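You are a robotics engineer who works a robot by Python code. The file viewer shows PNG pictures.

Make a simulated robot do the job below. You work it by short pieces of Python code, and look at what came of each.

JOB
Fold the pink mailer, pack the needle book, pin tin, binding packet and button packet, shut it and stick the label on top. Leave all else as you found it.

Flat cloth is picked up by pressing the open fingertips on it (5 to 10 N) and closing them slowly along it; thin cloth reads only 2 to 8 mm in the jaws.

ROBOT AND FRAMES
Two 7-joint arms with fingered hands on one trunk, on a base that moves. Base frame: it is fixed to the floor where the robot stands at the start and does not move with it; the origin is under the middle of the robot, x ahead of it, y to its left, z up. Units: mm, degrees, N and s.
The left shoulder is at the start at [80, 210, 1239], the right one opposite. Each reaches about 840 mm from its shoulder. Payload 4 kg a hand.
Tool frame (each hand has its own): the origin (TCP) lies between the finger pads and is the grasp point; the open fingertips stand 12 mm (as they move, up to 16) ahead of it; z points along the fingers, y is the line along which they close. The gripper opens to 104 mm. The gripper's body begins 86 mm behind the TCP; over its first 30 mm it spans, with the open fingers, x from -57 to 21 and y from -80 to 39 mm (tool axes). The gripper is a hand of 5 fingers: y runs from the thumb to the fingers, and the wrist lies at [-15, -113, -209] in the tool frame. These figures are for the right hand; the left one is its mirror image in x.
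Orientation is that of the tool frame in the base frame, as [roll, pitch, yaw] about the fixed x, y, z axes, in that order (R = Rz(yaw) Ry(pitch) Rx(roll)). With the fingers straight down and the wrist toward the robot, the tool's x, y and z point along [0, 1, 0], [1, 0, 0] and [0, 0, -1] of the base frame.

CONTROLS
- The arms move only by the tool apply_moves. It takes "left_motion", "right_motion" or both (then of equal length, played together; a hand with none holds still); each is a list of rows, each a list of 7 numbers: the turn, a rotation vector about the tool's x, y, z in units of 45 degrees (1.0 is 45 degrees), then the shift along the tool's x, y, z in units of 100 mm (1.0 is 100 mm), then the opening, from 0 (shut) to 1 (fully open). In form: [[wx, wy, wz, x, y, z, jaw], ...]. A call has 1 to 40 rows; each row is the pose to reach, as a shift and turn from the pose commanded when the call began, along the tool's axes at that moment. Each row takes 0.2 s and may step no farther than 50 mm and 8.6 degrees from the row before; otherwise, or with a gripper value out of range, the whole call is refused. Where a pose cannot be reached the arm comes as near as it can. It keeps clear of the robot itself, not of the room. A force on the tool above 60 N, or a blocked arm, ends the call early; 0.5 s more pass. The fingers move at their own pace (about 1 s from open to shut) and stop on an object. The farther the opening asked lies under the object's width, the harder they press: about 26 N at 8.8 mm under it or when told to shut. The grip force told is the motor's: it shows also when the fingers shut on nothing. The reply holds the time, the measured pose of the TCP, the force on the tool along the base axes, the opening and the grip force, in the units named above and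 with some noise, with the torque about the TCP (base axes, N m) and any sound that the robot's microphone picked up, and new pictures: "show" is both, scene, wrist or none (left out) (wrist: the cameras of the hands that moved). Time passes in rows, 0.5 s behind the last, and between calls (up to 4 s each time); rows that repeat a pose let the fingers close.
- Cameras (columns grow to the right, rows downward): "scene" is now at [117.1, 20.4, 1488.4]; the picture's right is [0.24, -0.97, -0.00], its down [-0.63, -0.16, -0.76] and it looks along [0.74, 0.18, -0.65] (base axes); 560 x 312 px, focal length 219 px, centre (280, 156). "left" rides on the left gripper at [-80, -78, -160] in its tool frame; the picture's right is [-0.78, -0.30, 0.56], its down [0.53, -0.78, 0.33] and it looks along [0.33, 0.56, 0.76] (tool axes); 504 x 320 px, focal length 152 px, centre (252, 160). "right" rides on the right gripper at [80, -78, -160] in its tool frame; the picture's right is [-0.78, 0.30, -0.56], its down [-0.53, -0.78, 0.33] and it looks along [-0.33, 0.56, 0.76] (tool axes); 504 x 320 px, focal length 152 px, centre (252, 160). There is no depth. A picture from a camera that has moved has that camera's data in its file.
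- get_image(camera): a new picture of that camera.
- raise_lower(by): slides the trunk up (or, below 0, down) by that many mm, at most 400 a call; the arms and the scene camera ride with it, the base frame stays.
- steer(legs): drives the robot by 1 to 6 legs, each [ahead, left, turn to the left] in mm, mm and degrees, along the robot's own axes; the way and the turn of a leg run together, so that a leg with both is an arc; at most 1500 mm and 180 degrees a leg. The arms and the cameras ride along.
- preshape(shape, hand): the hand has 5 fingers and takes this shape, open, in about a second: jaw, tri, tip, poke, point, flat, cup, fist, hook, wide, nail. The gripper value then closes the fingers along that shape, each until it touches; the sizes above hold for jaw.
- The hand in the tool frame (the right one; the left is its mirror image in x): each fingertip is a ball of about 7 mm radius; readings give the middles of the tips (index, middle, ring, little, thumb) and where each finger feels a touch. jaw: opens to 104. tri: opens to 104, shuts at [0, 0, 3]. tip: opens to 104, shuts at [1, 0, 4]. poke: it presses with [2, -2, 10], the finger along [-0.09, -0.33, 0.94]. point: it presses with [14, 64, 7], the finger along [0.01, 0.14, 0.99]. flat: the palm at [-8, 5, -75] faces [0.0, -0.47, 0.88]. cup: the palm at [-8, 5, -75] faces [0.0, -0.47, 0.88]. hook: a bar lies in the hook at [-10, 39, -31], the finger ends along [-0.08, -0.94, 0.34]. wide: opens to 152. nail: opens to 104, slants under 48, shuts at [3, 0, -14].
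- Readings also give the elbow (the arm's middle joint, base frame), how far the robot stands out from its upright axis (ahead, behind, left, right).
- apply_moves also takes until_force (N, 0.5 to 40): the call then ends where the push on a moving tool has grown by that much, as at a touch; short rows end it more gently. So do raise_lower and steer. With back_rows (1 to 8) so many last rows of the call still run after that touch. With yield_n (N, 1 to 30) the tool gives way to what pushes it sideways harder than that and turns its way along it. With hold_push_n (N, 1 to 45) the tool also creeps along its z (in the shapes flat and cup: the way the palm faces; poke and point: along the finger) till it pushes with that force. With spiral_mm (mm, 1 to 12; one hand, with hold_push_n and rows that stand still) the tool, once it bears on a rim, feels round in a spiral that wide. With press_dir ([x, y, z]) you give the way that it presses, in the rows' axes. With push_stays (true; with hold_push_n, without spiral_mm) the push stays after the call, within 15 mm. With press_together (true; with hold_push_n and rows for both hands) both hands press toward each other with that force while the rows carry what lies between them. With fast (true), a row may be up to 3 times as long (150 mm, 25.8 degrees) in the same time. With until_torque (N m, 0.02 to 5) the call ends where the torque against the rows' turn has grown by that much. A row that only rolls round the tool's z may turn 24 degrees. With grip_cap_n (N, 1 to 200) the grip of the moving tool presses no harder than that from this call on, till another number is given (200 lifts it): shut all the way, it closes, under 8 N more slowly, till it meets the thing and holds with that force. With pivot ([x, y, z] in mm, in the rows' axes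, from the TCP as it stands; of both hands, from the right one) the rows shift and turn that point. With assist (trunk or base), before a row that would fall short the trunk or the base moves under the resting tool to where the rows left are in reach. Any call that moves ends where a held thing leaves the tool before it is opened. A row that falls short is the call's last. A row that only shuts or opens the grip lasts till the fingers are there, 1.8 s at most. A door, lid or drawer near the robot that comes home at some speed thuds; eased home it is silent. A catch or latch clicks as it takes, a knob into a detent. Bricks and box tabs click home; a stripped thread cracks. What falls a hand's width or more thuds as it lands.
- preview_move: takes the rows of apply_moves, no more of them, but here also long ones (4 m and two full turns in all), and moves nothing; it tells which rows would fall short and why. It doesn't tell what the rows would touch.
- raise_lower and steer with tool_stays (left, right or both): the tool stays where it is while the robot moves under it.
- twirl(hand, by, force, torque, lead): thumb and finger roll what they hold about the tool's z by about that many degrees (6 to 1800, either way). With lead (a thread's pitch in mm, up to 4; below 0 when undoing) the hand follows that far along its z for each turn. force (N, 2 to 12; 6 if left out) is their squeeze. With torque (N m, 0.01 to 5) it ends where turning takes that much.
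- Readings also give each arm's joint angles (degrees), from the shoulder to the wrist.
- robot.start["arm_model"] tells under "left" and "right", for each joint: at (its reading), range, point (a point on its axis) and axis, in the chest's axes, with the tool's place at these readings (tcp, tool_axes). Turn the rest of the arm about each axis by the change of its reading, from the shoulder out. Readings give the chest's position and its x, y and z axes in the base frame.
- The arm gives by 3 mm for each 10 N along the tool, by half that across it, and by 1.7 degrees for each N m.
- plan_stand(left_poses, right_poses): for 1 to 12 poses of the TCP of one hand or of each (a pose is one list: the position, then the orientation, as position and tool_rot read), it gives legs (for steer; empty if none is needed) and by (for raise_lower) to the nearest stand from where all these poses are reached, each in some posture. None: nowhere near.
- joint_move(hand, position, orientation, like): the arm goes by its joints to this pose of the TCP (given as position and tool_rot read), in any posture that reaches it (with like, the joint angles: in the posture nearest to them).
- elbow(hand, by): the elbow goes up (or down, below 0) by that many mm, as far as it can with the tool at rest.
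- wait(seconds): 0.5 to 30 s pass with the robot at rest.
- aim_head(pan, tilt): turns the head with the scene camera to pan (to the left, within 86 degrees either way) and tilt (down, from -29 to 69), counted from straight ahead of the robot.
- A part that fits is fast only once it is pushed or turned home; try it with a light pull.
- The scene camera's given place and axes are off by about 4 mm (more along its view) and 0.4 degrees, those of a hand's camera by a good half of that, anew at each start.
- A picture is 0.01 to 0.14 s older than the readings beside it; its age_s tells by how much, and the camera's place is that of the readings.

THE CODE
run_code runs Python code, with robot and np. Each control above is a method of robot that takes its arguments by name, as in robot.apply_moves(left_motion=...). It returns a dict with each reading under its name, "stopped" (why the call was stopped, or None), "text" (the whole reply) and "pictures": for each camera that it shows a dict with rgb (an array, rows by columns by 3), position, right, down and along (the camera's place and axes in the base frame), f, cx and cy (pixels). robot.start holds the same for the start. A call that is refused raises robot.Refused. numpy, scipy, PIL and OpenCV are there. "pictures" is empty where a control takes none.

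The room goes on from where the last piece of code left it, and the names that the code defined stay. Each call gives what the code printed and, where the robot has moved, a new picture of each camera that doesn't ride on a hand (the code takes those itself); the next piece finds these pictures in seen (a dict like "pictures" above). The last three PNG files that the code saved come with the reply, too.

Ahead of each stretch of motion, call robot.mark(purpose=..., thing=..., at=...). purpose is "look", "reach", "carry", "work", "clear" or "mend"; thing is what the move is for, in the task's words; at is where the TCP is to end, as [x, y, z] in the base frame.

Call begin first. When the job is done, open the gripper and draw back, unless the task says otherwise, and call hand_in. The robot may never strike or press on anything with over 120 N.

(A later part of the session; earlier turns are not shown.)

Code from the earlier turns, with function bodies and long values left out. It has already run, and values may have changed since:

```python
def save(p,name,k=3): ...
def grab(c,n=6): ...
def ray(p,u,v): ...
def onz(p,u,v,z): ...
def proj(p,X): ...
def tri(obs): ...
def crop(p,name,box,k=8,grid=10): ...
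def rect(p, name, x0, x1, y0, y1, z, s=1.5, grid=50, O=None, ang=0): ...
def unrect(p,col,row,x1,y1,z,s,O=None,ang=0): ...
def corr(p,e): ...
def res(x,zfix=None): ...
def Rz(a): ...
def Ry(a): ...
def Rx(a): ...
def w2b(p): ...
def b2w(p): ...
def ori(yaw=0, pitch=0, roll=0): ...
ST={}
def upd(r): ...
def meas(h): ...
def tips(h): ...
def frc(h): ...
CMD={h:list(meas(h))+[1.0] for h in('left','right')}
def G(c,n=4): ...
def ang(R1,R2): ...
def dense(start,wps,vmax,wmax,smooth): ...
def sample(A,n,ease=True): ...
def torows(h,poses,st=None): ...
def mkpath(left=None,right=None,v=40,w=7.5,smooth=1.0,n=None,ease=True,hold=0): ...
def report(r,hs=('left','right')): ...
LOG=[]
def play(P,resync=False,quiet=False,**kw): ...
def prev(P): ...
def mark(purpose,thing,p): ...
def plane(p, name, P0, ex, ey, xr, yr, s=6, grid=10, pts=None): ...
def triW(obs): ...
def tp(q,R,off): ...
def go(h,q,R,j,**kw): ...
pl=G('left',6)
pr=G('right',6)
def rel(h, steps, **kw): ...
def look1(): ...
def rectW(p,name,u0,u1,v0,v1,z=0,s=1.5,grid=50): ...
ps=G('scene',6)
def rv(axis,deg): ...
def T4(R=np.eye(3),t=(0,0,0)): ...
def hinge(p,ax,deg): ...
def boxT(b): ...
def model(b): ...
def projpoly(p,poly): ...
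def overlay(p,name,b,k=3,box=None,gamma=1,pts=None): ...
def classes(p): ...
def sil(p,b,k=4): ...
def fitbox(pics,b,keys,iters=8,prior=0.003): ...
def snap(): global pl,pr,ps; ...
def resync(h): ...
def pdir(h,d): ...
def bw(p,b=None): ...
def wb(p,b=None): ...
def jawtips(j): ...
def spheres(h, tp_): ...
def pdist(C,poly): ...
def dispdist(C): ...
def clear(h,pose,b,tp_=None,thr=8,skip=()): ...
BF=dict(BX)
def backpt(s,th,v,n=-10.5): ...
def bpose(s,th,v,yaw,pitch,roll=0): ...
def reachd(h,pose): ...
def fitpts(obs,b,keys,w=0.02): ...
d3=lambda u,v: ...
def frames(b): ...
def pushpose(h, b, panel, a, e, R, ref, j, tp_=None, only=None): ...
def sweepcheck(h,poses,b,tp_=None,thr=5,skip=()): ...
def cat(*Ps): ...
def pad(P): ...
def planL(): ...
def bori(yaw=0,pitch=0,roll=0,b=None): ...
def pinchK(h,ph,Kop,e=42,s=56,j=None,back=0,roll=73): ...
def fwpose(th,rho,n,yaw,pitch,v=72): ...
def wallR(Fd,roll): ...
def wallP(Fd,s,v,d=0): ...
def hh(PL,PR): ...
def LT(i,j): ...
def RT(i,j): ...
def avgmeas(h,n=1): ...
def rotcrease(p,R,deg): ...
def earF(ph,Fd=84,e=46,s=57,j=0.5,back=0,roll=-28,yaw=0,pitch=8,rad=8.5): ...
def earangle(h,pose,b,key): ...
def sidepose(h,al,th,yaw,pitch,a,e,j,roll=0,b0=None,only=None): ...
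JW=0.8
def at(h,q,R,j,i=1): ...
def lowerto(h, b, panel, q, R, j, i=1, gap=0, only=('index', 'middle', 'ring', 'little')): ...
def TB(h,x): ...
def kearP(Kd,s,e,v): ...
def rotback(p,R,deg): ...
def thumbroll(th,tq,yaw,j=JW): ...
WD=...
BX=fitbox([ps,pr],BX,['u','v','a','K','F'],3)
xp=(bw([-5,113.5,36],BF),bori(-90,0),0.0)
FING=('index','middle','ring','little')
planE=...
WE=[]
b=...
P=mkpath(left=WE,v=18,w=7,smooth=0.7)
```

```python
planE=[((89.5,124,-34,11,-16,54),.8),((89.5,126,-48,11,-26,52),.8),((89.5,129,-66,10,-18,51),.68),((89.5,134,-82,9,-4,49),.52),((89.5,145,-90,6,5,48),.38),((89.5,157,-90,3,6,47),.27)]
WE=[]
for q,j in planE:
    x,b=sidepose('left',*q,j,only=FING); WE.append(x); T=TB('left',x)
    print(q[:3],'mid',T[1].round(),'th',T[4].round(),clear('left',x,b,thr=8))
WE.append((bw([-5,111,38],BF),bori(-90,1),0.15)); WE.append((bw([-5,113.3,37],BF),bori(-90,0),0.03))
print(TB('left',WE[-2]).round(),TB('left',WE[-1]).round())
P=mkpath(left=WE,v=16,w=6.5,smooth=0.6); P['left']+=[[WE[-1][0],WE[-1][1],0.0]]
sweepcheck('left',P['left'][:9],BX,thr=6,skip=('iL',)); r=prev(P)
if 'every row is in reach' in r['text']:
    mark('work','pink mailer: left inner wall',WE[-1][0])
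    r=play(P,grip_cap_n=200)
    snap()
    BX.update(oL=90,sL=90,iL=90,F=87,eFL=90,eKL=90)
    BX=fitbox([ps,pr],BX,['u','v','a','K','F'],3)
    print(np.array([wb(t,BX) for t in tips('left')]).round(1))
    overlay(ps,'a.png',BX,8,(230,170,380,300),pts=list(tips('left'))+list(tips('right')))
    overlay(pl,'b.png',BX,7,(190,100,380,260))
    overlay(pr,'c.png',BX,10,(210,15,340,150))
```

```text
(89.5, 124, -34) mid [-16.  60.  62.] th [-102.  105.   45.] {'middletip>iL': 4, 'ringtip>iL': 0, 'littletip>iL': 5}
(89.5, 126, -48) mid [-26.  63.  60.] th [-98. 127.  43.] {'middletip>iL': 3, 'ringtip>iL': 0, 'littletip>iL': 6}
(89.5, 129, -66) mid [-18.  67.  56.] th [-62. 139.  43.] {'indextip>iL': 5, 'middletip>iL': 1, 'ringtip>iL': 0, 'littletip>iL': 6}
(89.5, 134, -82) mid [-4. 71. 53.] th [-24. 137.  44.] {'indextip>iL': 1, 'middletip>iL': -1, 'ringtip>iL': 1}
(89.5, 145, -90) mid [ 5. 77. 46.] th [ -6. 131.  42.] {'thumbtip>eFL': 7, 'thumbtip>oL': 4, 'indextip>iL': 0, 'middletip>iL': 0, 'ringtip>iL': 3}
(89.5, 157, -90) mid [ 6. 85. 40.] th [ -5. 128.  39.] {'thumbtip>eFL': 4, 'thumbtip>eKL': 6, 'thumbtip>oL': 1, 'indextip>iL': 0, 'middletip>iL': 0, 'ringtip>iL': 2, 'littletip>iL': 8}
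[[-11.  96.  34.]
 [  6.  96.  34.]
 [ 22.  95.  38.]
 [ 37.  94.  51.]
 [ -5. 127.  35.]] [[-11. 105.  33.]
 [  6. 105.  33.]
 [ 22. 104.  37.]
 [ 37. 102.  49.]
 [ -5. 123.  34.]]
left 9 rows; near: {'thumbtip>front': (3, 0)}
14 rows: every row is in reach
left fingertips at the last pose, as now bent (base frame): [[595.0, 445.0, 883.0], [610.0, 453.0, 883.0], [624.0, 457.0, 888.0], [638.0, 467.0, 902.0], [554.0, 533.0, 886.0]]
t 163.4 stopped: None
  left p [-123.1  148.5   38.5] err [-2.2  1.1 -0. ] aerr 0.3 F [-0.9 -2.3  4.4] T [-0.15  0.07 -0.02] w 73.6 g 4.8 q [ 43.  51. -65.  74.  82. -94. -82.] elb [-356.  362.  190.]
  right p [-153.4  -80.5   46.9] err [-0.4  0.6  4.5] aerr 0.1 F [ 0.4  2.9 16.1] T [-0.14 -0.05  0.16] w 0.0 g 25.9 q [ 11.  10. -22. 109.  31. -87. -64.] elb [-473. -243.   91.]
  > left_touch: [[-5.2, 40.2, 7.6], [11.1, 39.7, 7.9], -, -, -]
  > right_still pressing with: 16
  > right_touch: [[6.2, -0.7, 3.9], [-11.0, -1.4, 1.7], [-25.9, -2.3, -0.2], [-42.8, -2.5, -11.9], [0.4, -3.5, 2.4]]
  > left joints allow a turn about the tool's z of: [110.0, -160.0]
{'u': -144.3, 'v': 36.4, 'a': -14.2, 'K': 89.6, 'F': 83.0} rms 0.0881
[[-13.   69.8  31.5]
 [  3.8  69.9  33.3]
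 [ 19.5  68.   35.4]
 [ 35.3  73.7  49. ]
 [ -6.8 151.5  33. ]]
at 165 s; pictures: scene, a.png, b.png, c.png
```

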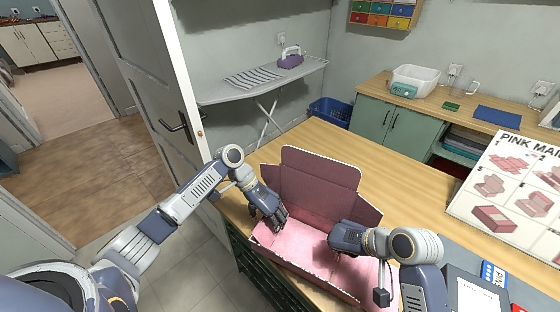

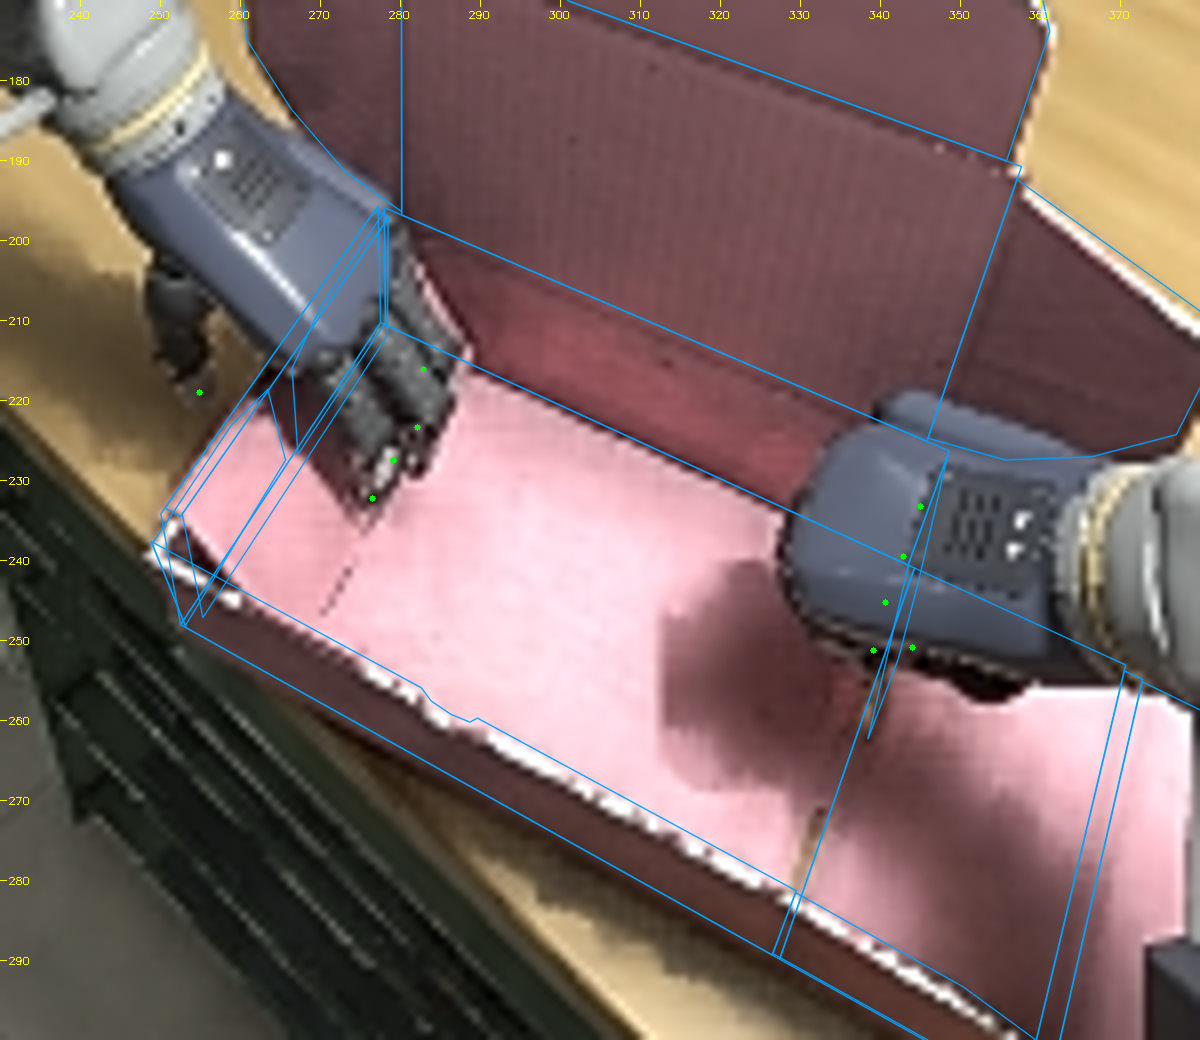

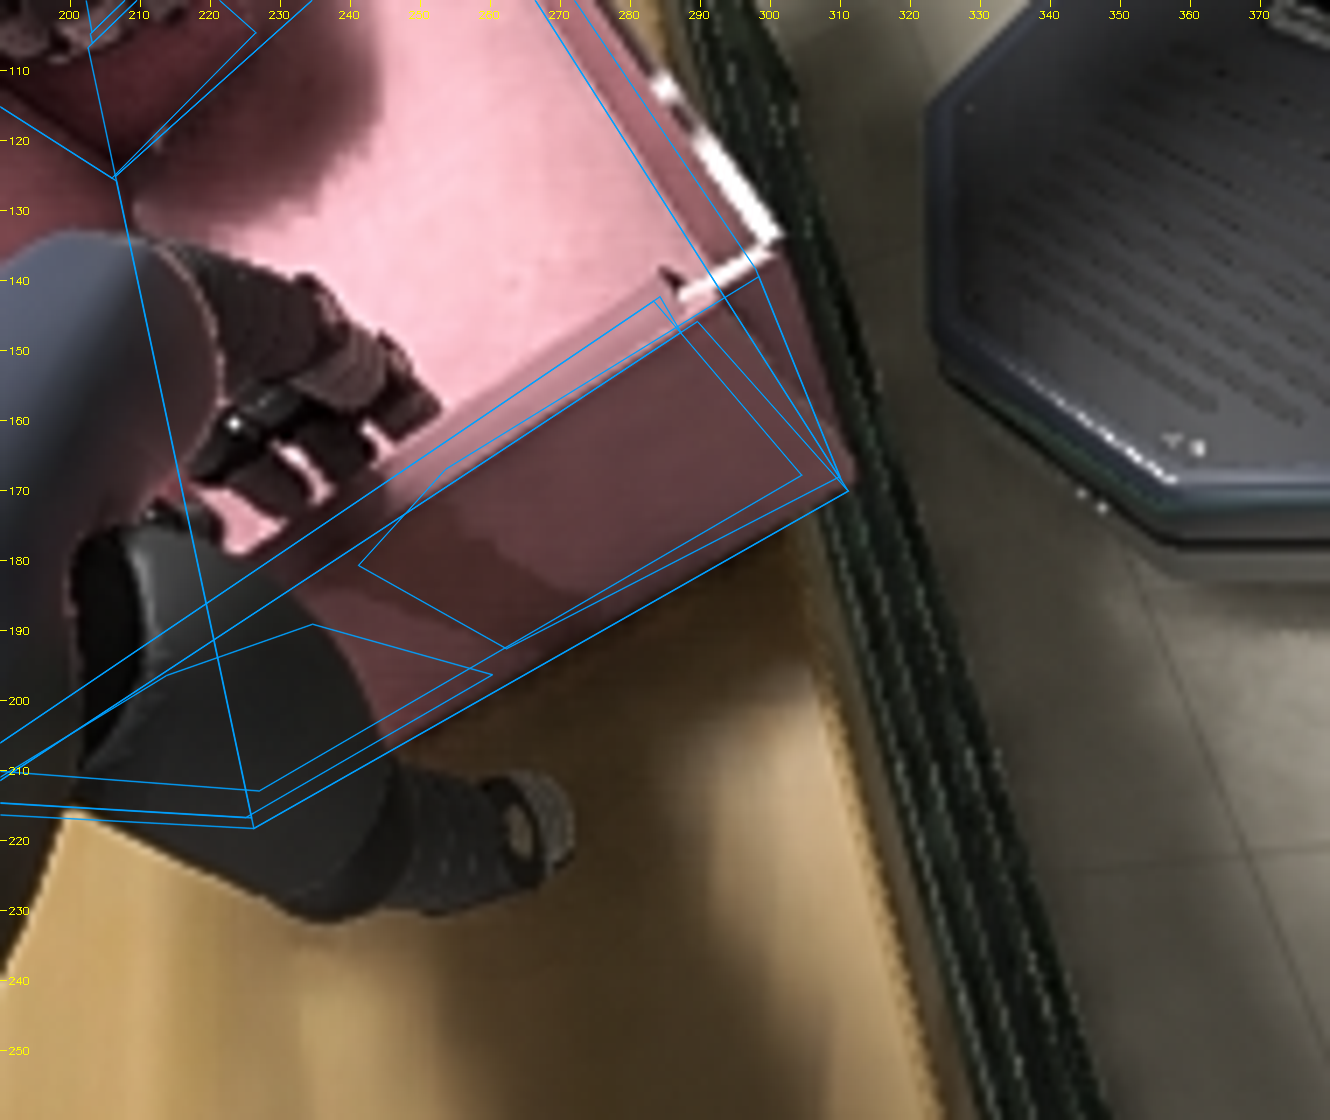

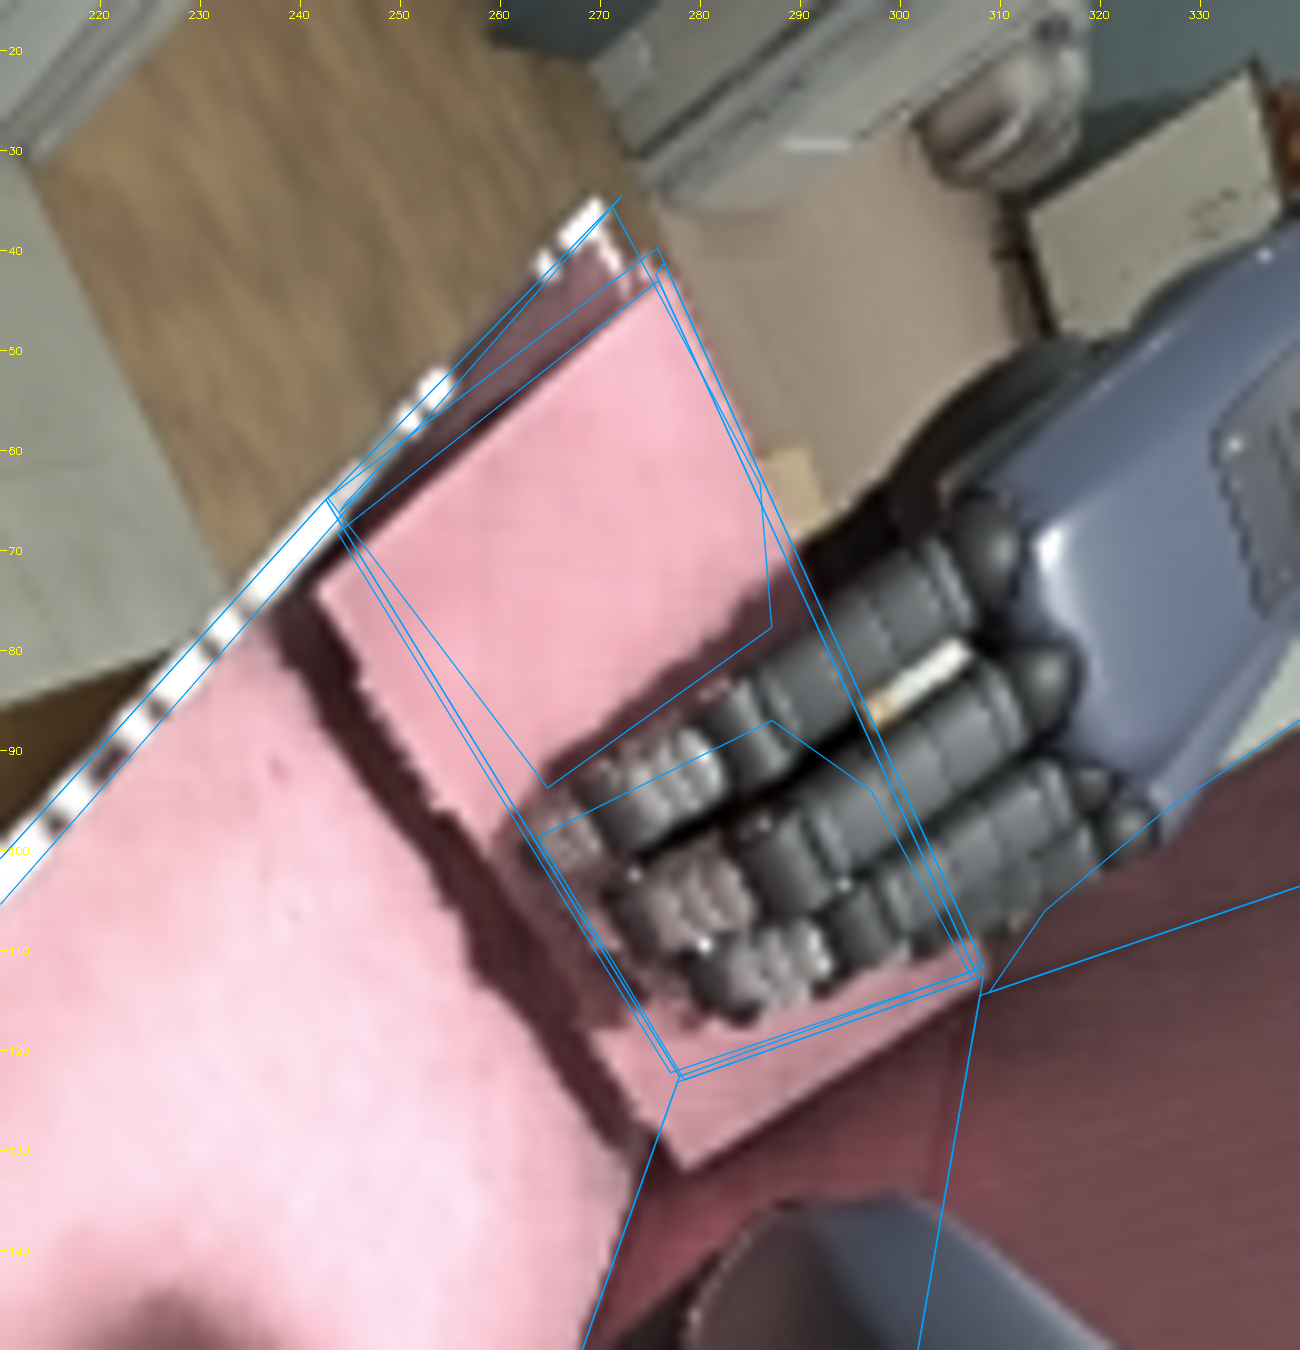

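```python
print(LOG[-1][:700])
p0,R0,_=CMD['left']
r=play({'left':[[p0,R0,0.0]]},grip_cap_n=30)
print(ST['left_fingertips'])
print(np.array([wb(t,BX) for t in tips('left')]).round(1))
```

```text
time: 163.4
left_position: [576.2, 487.5, 888.5]
left_tool_rot: [180.0, 0.2, 28.3]
left_force: [0.9, -2.3, 4.4]
left_torque: [-0.16, -0.05, -0.02]
left_width: 73.6
left_grasp_force: 4.8
left_shape: jaw
left_fingertips: [[-5.8, 44.1, 5.5], [11.0, 43.9, 3.7], [26.7, 45.7, 1.5], [42.4, 39.9, -12.1], [0.0, -37.7, 4.0]]
left_touch: [[-5.2, 40.2, 7.6], [11.1, 39.7, 7.9], -, -, -]
left_joint angles: [42.9, 50.8, -64.8, 74.1, 82.1, -94.4, -81.8]
left_elbow: [260.0, 485.7, 1040.1]
right_position: [709.6, 298.9, 896.9]
right_tool_rot: [179.8, 17.2, -149.7]
right_force: [-1.7, 2.4, 16.1]
right_still pressing with: 16
right_torque: [-0.07, -0.13, 0.16]
right_width: 0.0
right_grasp_force: 25.9
right_shap
t 167.6 stopped: None
  left p [-123.1  148.6   38.4] err [-2.2  1.3 -0.1] aerr 0.2 F [-0.8 -2.6  3.4] T [-0.18  0.07 -0.02] w 73.6 g 5.1 q [ 43.  51. -65.  74.  82. -94. -82.] elb [-356.  362.  190.]
  right p [-153.5  -80.3   46.7] err [-0.5  0.9  4.3] aerr 0.2 F [ 0.5  2.1 15.4] T [-0.13  0.01  0.19] w 0.0 g 26.5 q [ 11.  10. -22. 109.  31. -87. -64.] elb [-473. -243.   91.]
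  > left_mean force: [1.38, -2.15, 4.1]
  > left_touch: [[-5.9, 40.0, 7.8], [11.2, 40.1, 6.8], -, -, -]
  > right_mean force: [-1.63, 2.68, 15.61]
  > right_still pressing with: 16
  > right_touch: [[5.5, -0.3, 3.8], [-11.3, -1.6, 2.1], [-28.1, -1.6, -0.7], [-43.6, -1.5, -11.6], [-0.5, -4.2, 2.1]]
  > left joints allow a turn about the tool's z of: [110.0, -160.0]
[[-5.8, 44.1, 5.5], [11.0, 43.9, 3.7], [26.7, 45.7, 1.5], [42.4, 39.9, -12.1], [0.0, -37.7, 4.0]]
[[-13.   69.9  31.4]
 [  3.8  70.   33.2]
 [ 19.5  68.1  35.4]
 [ 35.2  73.9  48.9]
 [ -6.9 151.7  32.9]]
at 168 s; pictures: scene
```

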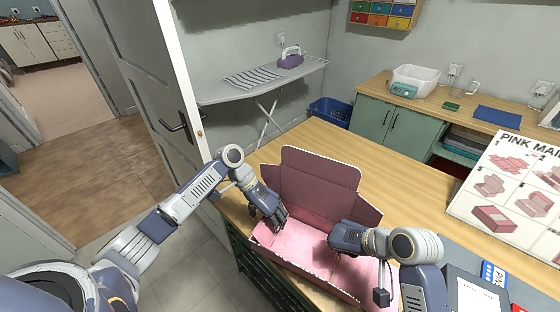

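```python
CMD['left'][0]=CMD['left'][0]+np.array([-1.8,1.2,0])
jh=0.71; CMD['left'][2]=jh
print(TB('left',CMD['left']).round(1))
WF=[at('left',[4,80,33],bori(-90,-2),jh),at('left',[4,92,32],bori(-90,-5),jh),at('left',[4,102,30],bori(-90,-7),jh),at('left',[4,104,25],bori(-90,-7),jh)]
b=dict(BX);b.update(oL=90,sL=90,iL=90); print(clear('left',WF[-2],b,thr=5))
P=mkpath(left=WF,v=8,w=5,smooth=0.6,hold=1); r=prev(P)
mark('work','pink mailer: left inner wall',WF[-1][0])
r=play(P,until_force=12,grip_cap_n=200)
snap()
print(np.array([wb(t,BX) for t in tips('left')]).round(1))
BX=fitbox([ps,pr],BX,['u','v','a','K','F'],3)
overlay(ps,'a.png',BX,8,(230,170,380,300),pts=list(tips('left'))+list(tips('right')))
overlay(pl,'b.png',BX,7,(190,80,380,240))
overlay(pr,'c.png',BX,10,(210,15,340,150))
```

```text
[[-13.   70.8  33.7]
 [  4.   70.1  33. ]
 [ 20.7  69.1  37. ]
 [ 35.7  70.6  54. ]
 [ -7.  158.2  34.7]]
{'indextip>eFL': 4, 'middletip>eKL': 5, 'little>sL': 3, 'indextip>iL': 0, 'middletip>iL': 1, 'ringtip>iL': 2, 'little>iL': 3, 'littletip>iL': 3}
7 rows: every row is in reach
left fingertips at the last pose, as now bent (base frame): [[577.0, 478.0, 875.0], [592.0, 486.0, 876.0], [607.0, 492.0, 878.0], [618.0, 503.0, 892.0], [543.0, 552.0, 887.0]]
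t 171.8 stopped: stopped in row 5 (left hand): the force on the tool changed by as much as was asked; the commanded pose now lies on the row's line, as far along as the tool got
  left p [-116.4  161.    43.7] err [ 0.  -1.5  0.3] aerr 0.0 F [ 0.3 -9.7  0.7] T [-0.12 -0.01  0.04] w 72.5 g 0.2 q [ 43.  53. -66.  76.  79. -95. -80.] elb [-352.  367.  198.]
  right p [-155.1  -80.    45.8] err [-2.1  1.1  3.4] aerr 0.7 F [-1.   6.8 13.2] T [-0.19 -0.09  0.36] w 0.0 g 26.2 q [ 11.  10. -22. 109.  31. -87. -64.] elb [-471. -243.   89.]
  > left_touch: [[-6.3, 37.8, 7.5], [10.8, 37.8, 6.8], [26.9, 37.4, 3.8], -, -]
  > right_still pressing with: 16
  > right_touch: [[5.8, -1.8, 4.3], [-12.4, -1.1, 2.1], [-27.0, 0.6, 0.8], [-42.4, 1.3, -11.9], [-0.6, -4.8, 2.2]]
  > left joints allow a turn about the tool's z of: [110.0, -170.0]
  > stopped in row 5 (left hand): the force on the tool changed by as much as was asked; the commanded pose now lies on the row's line, as far along as the tool got
[[-10.2  85.3  33.9]
 [  7.   85.8  34.2]
 [ 22.9  85.2  38.1]
 [ 37.8  81.1  50.5]
 [ -3.5 172.5  43.3]]
{'u': -142.6, 'v': 43.1, 'a': -15.6, 'K': 90.1, 'F': 81.7} rms 0.0844
at 172 s; pictures: scene, a.png, b.png, c.png
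```

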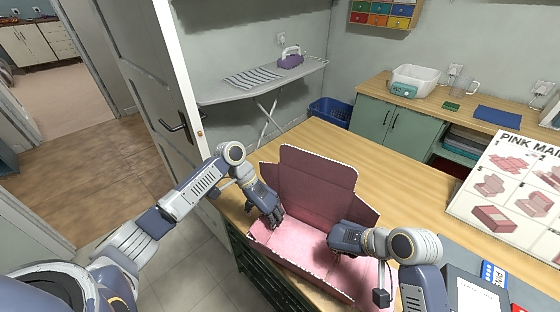

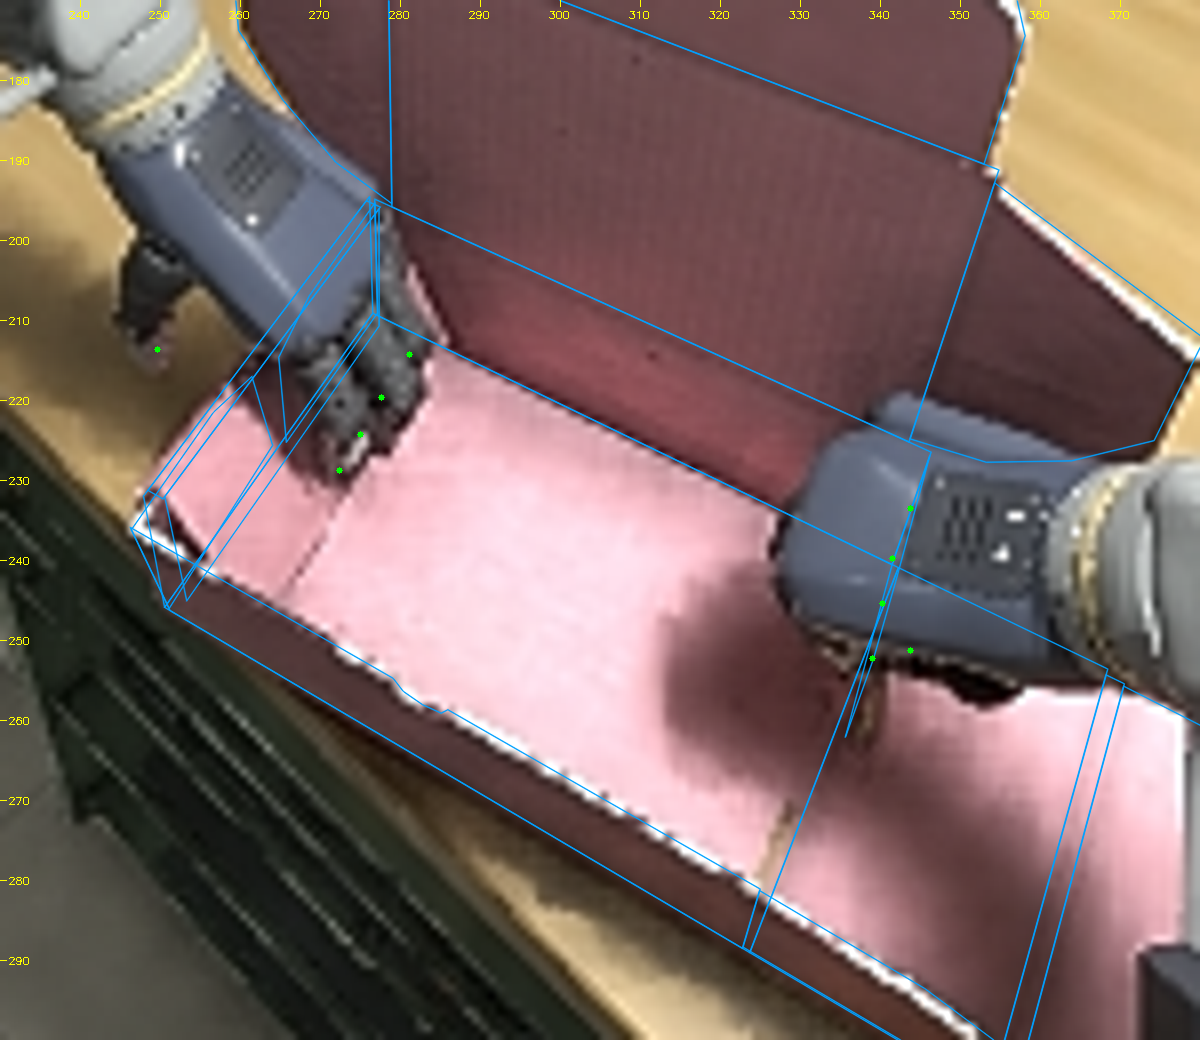

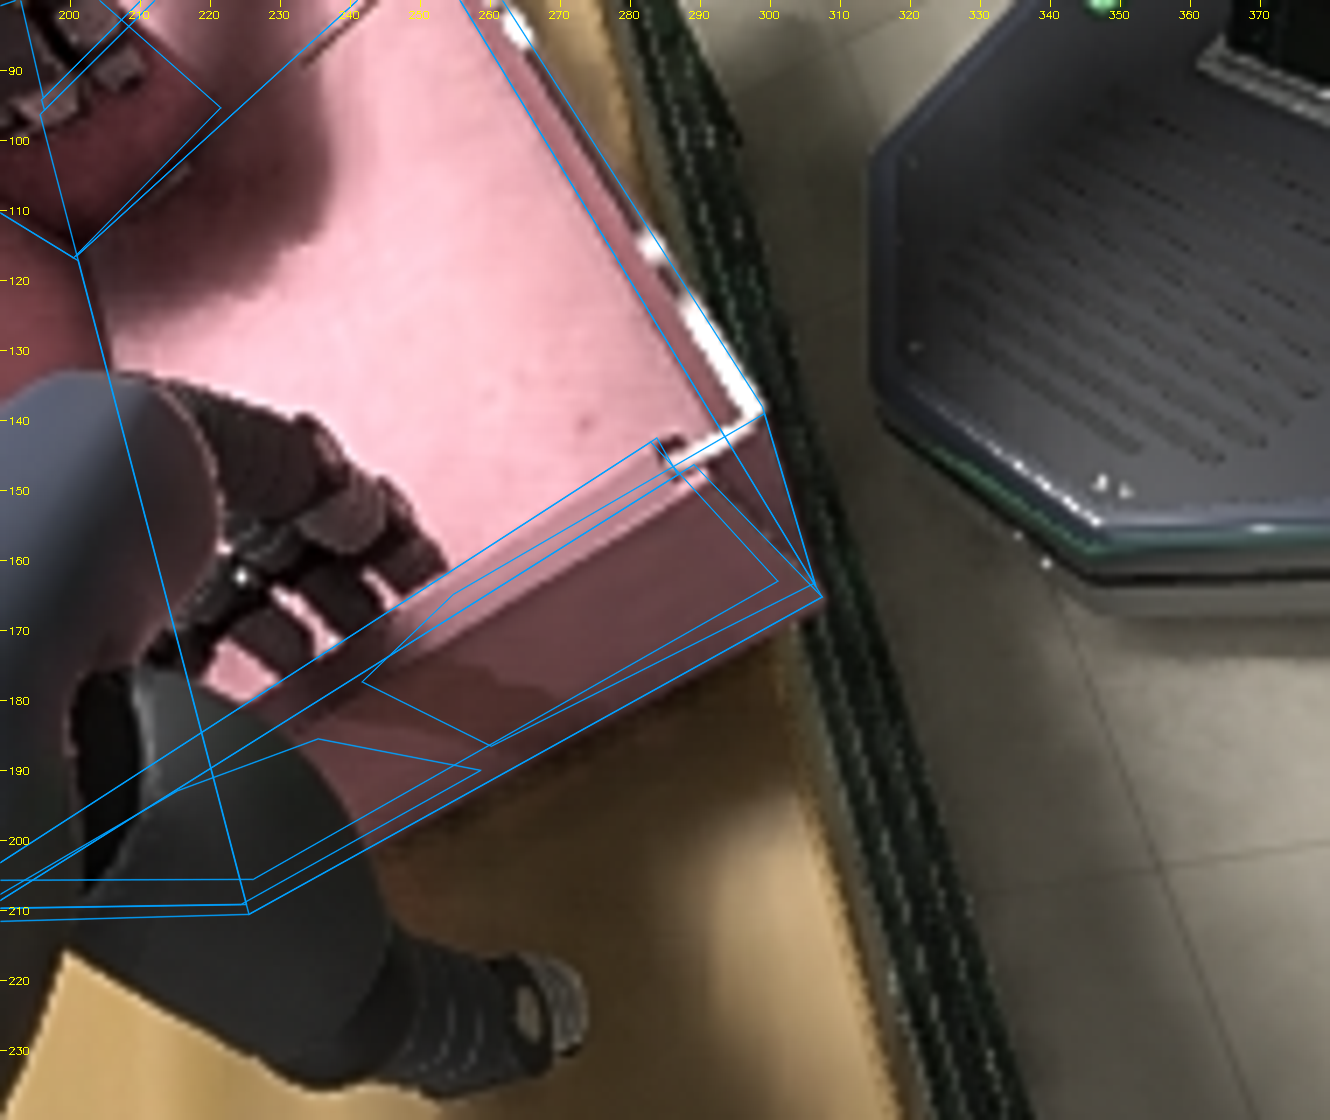

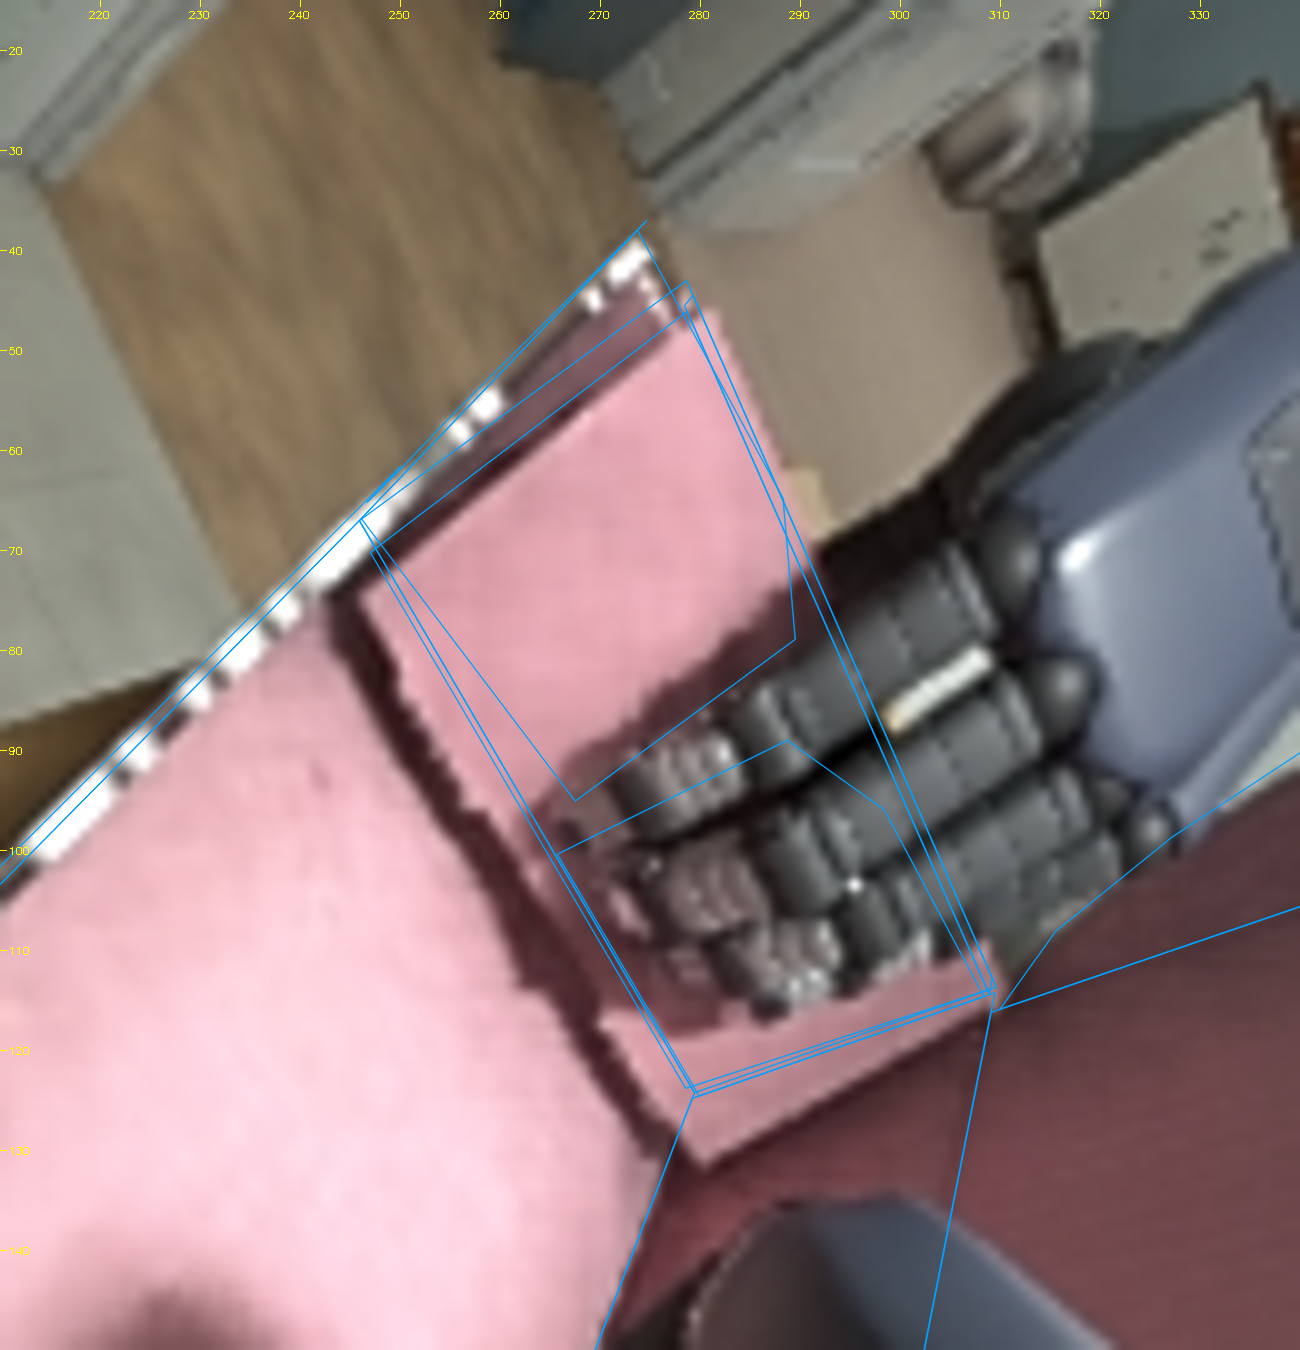

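```python
obs=[(pr,'iL',3,(245.8,74.2)),(pr,'iL',2,(280.8,131.8)),(pr,'iL',0,(280.5,46.3)),(pr,'iL',1,(311,114)),(pl,'oL',3,(290.5,149.5)),(pl,'iL',0,(283.5,143.5)),(pl,'oL',0,(307,165.5)),(pl,'front',2,(298.5,139)),(pr,'front',2,(274,39.5)),(ps,'iL',0,(249,231)),(ps,'iL',2,(286,213)),(ps,'front',2,(247,235.5)),(ps,'front',1,(250.5,245.5))]
b=dict(BX);b.update(oL=88,sL=65,iL=90)
b=fitpts(obs,b,['u','v','oL','sL','iL','F'],w=0.01)
overlay(pl,'b.png',None,16,(250,120,320,175),gamma=0.8)
overlay(pr,'c.png',None,20,(255,28,305,68),gamma=0.8)
overlay(ps,'a.png',None,24,(238,215,278,250),gamma=0.8)
```

```text
{'u': -141.9, 'v': 43.3, 'oL': 88.1, 'sL': 70.3, 'iL': 79.9, 'F': 82.0} res [-0.1 -0.2 -0.7 -0.5 -0.1 -1.2 -1.  -1.  -0.6 -0.4 -0.5  1.8  0.1  0.1
 -0.5 -0.1  1.  -1.9  0.6 -0.1  0.9 -0.3 -0.7 -0.   0.7  0.5]
at 172 s; pictures: b.png, c.png, a.png
```

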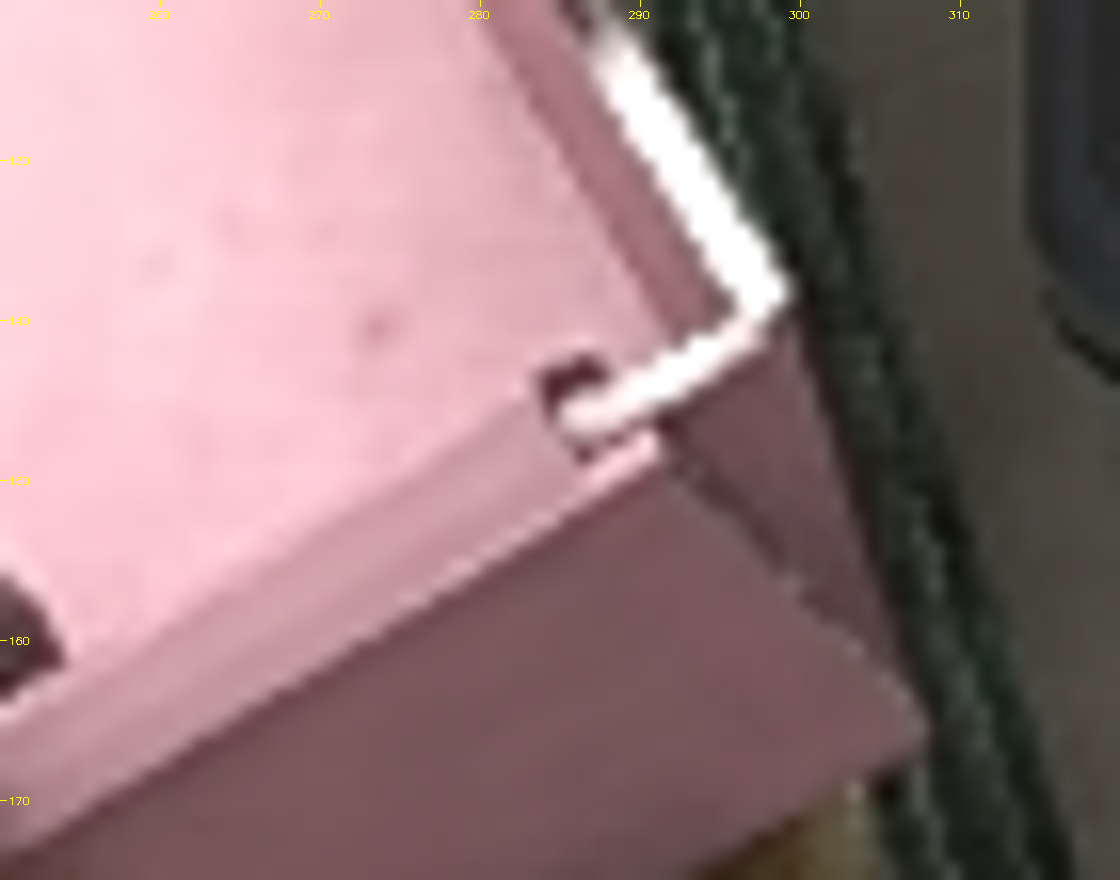

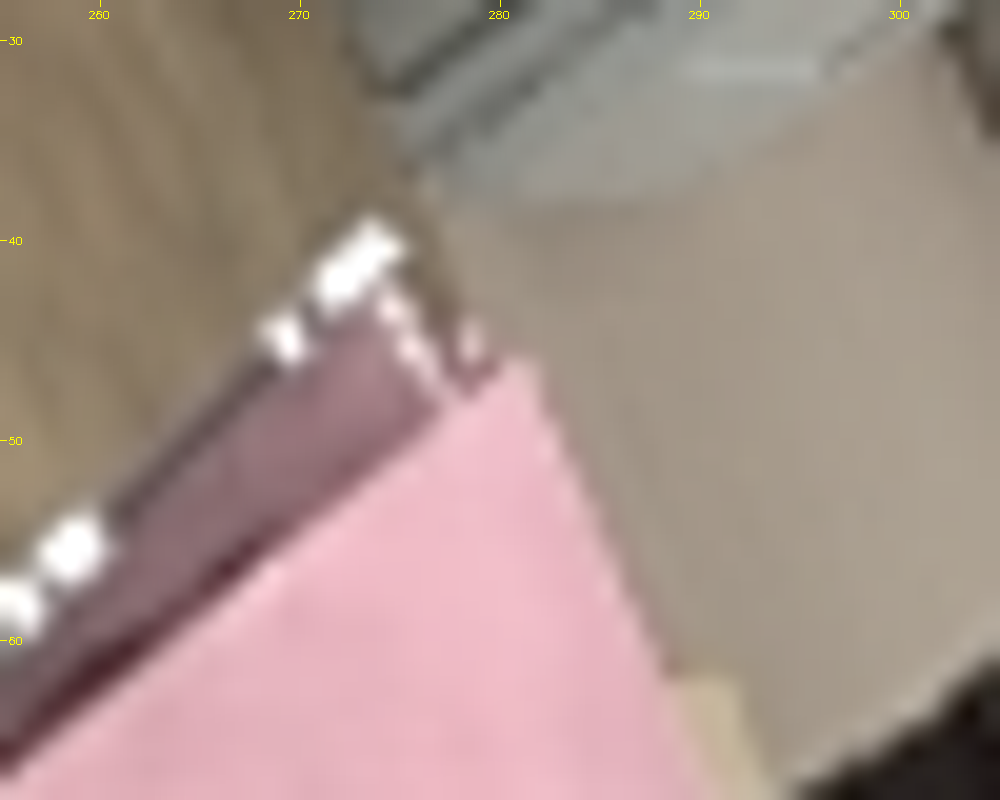

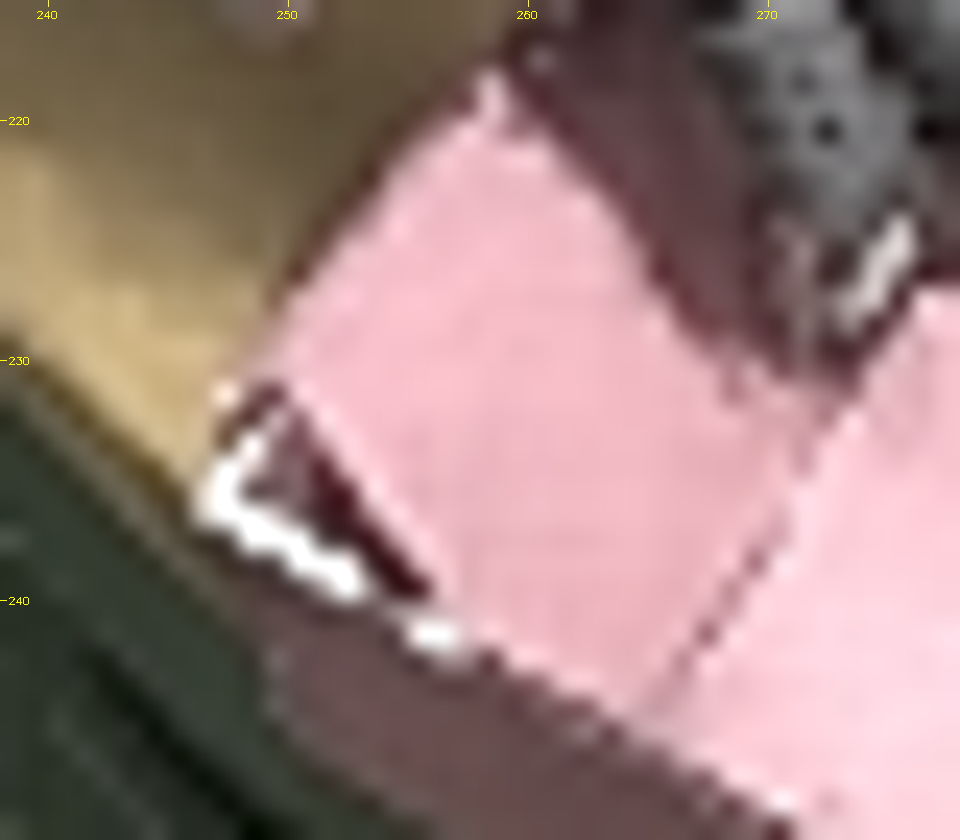

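```python
BX.update(u=-142.2,v=43.2,a=-15.6,oL=88,sL=58,iL=92,F=82,K=90); BF.update(u=-142.2,v=43.2,a=-15.6)
def both(th,yaw,pitch,roll,z,j,Fd=88.5,oL=89.5):
    b=dict(BX); b.update(oL=oL,sL=th/2,iL=th/2,F=Fd); m=model(b)
    N,C,r=spheres('left',jawtips(j)); R=bori(yaw,pitch,roll); CR=C@R.T
    kf=[n for n,x in enumerate(N) if x.startswith(FING)]; kt=[n for n,x in enumerate(N) if x.startswith('thumb')]
    u,v=-60,20
    for it in range(2):
        for v in np.arange(20,130,0.25):
            d=pdist(bw([u,v,z],BF)+CR[kf],m['iL'])-1-r[kf]
            if d.min()<-0.5: break
        wf=N[kf[d.argmin()]]; cf=wb(bw([u,v,z],BF)+CR[kf][d.argmin()],BF)
        for u in np.arange(-70,0,0.25):
            d=pdist(bw([u,v,z],BF)+CR[kt],m['front'])-1-r[kt]
            if d.min()<-1: break
        ct=wb(bw([u,v,z],BF)+CR[kt][d.argmin()],BF)
    x=(bw([u,v,z],BF),R,j); T=TB('left',x)
    print(th,(yaw,pitch,roll),'tcp',(u,v,z),wf,cf.round(),'thumb at',ct.round(),'idx',T[0].round(),clear('left',x,b,thr=5))
    return x
JH=0.8
WG=[both(128,-30,8,0,57,JH),both(140,-27,2,5,45,JH),both(153,-24,-3,11,33,JH),both(166,-22,-5,15,26,JH),both(180,-21,-5,17,24,JH)]
hh(WG,[CMD['right']]*5)
```

```text
128 (-30, 8, 0) tcp (np.float64(-45.0), np.float64(77.25), 57) ringtip [11. 77. 64.] thumb at [-87. 101.  48.] idx [-7. 48. 60.] {'thumb>front': 3, 'thumbtip>front': -1, 'middletip>iL': 5, 'ringtip>iL': -1, 'littletip>iL': 4}
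140 (-27, 2, 5) tcp (np.float64(-43.25), np.float64(72.75), 45) ringtip [13. 75. 49.] thumb at [-86.  95.  41.] idx [-3. 46. 43.] {'thumb>front': 2, 'thumbtip>front': -1, 'ringtip>iL': -1, 'littletip>iL': 2}
153 (-24, -3, 11) tcp (np.float64(-41.5), np.float64(74.5), 33) littletip [19. 91. 56.] thumb at [-86.  94.  33.] idx [ 0. 51. 26.] {'thumb>front': 1, 'thumbtip>front': -1, 'ringtip>iL': 0, 'littletip>iL': -1}
166 (-22, -5, 15) tcp (np.float64(-41.25), np.float64(79.25), 26) littletip [18. 96. 50.] thumb at [-87.  77.  78.] idx [ 1. 58. 17.] {'thumb>front': -1, 'thumbtip>front': -1, 'ringtip>iL': 3, 'littletip>iL': -1}
180 (-21, -5, 17) tcp (np.float64(-41.75), np.float64(86.5), 24) littletip [ 17. 104.  49.] thumb at [-87.  77.  84.] idx [ 1. 66. 15.] {'thumb>front': -1, 'thumbtip>front': 0, 'littletip>eKL': 3, 'little>iL': 3, 'littletip>iL': -1}
hand to hand (114, 2, 'index', 'middle')
at 172 s; pictures: none, as the robot has not moved
```

```python
planH=[((89,143,-84,0,-4,53),.74),((89,137,-67,5,-19,53),.8),((89,132,-49,8,-29,53),.8),((89,129,-36,8,-22,55),.8)]
WH=[]
for q,j in planH:
    x,b=sidepose('left',*q,j,only=FING); WH.append(x); T=TB('left',x); b['F']=78
    print(q[:3],'mid',T[1].round(),'th',T[4].round(),clear('left',x,b,thr=8))
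P=mkpath(left=WH+WG[:2],v=18,w=7,smooth=0.6); b=dict(BX);b['F']=79
sweepcheck('left',P['left'][:-4],b,thr=8,skip=('iL',)); r=prev(P)
if 'every row is in reach' in r['text']:
    mark('mend','pink mailer: front wall upright',WG[1][0])
    r=play(P)
    snap()
    BX.update(oL=89.5,sL=70,iL=70,F=88)
    BX=fitbox([ps,pr],BX,['u','v','a','K','F'],3)
    print(np.array([wb(t,BX) for t in tips('left')]).round(1))
    overlay(ps,'a.png',BX,8,(230,170,380,300),pts=list(tips('left'))+list(tips('right')))
    overlay(pl,'b.png',BX,7,(190,100,380,260))
    overlay(pr,'c.png',BX,10,(210,15,340,150))
```

```text
(89, 143, -84) mid [-4. 74. 44.] th [-24. 163.  45.] {'indextip>iL': 1, 'middletip>iL': 0, 'ringtip>iL': 1}
(89, 137, -67) mid [-19.  69.  49.] th [-67. 154.  42.] {'indextip>iL': 6, 'middletip>iL': 1, 'ringtip>iL': 0, 'littletip>iL': 5}
(89, 132, -49) mid [-29.  65.  55.] th [-101.  131.   43.] {'middletip>iL': 4, 'ringtip>iL': 0, 'littletip>iL': 4}
(89, 129, -36) mid [-22.  62.  57.] th [-107.  109.   46.] {'middletip>iL': 4, 'ringtip>iL': 0, 'littletip>iL': 4}
left 8 rows; near: {}
12 rows: every row is in reach
left fingertips at the last pose, as now bent (base frame): [[602.0, 439.0, 892.0], [602.0, 456.0, 894.0], [602.0, 472.0, 900.0], [604.0, 485.0, 914.0], [515.0, 445.0, 892.0]]
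t 174.7 stopped: None
  left p [-165.5  129.4   47.2] err [-1.2  4.5  0.7] aerr 0.9 F [-2.2 -0.7  2.6] T [-0.   -0.13 -0.07] w 82.3 g 0.1 q [ 73.  14. -78. 116.  30. -82. -30.] elb [-505.  264.   92.]
  right p [-154.7  -80.2   45.3] err [-1.7  0.9  2.9] aerr 0.3 F [-1.   3.8 15.5] T [-0.17 -0.01  0.22] w 0.0 g 25.9 q [ 11.  10. -22. 109.  31. -87. -64.] elb [-471. -243.   89.]
  > left_touch: [-, -, [31.2, 50.8, 7.1], -, [1.6, -41.0, -31.6]]
  > right_still pressing with: 16
  > right_touch: [[6.0, -2.0, 2.7], [-11.8, -1.0, 1.5], [-28.4, -1.6, -0.2], [-44.5, 0.1, -12.1], [0.0, -5.2, 1.9]]
  > left joints allow a turn about the tool's z of: [200.0, -150.0]
{'u': -139.8, 'v': 43.8, 'a': -16.7, 'K': 89.6, 'F': 89.5} rms 0.0849
[[ -7.8  48.1  43.4]
 [ -1.8  62.9  43.7]
 [  6.4  77.8  49.8]
 [ 12.5  89.4  66.1]
 [-93.2  96.9  40.4]]
at 175 s; pictures: scene, a.png, b.png, c.png
```

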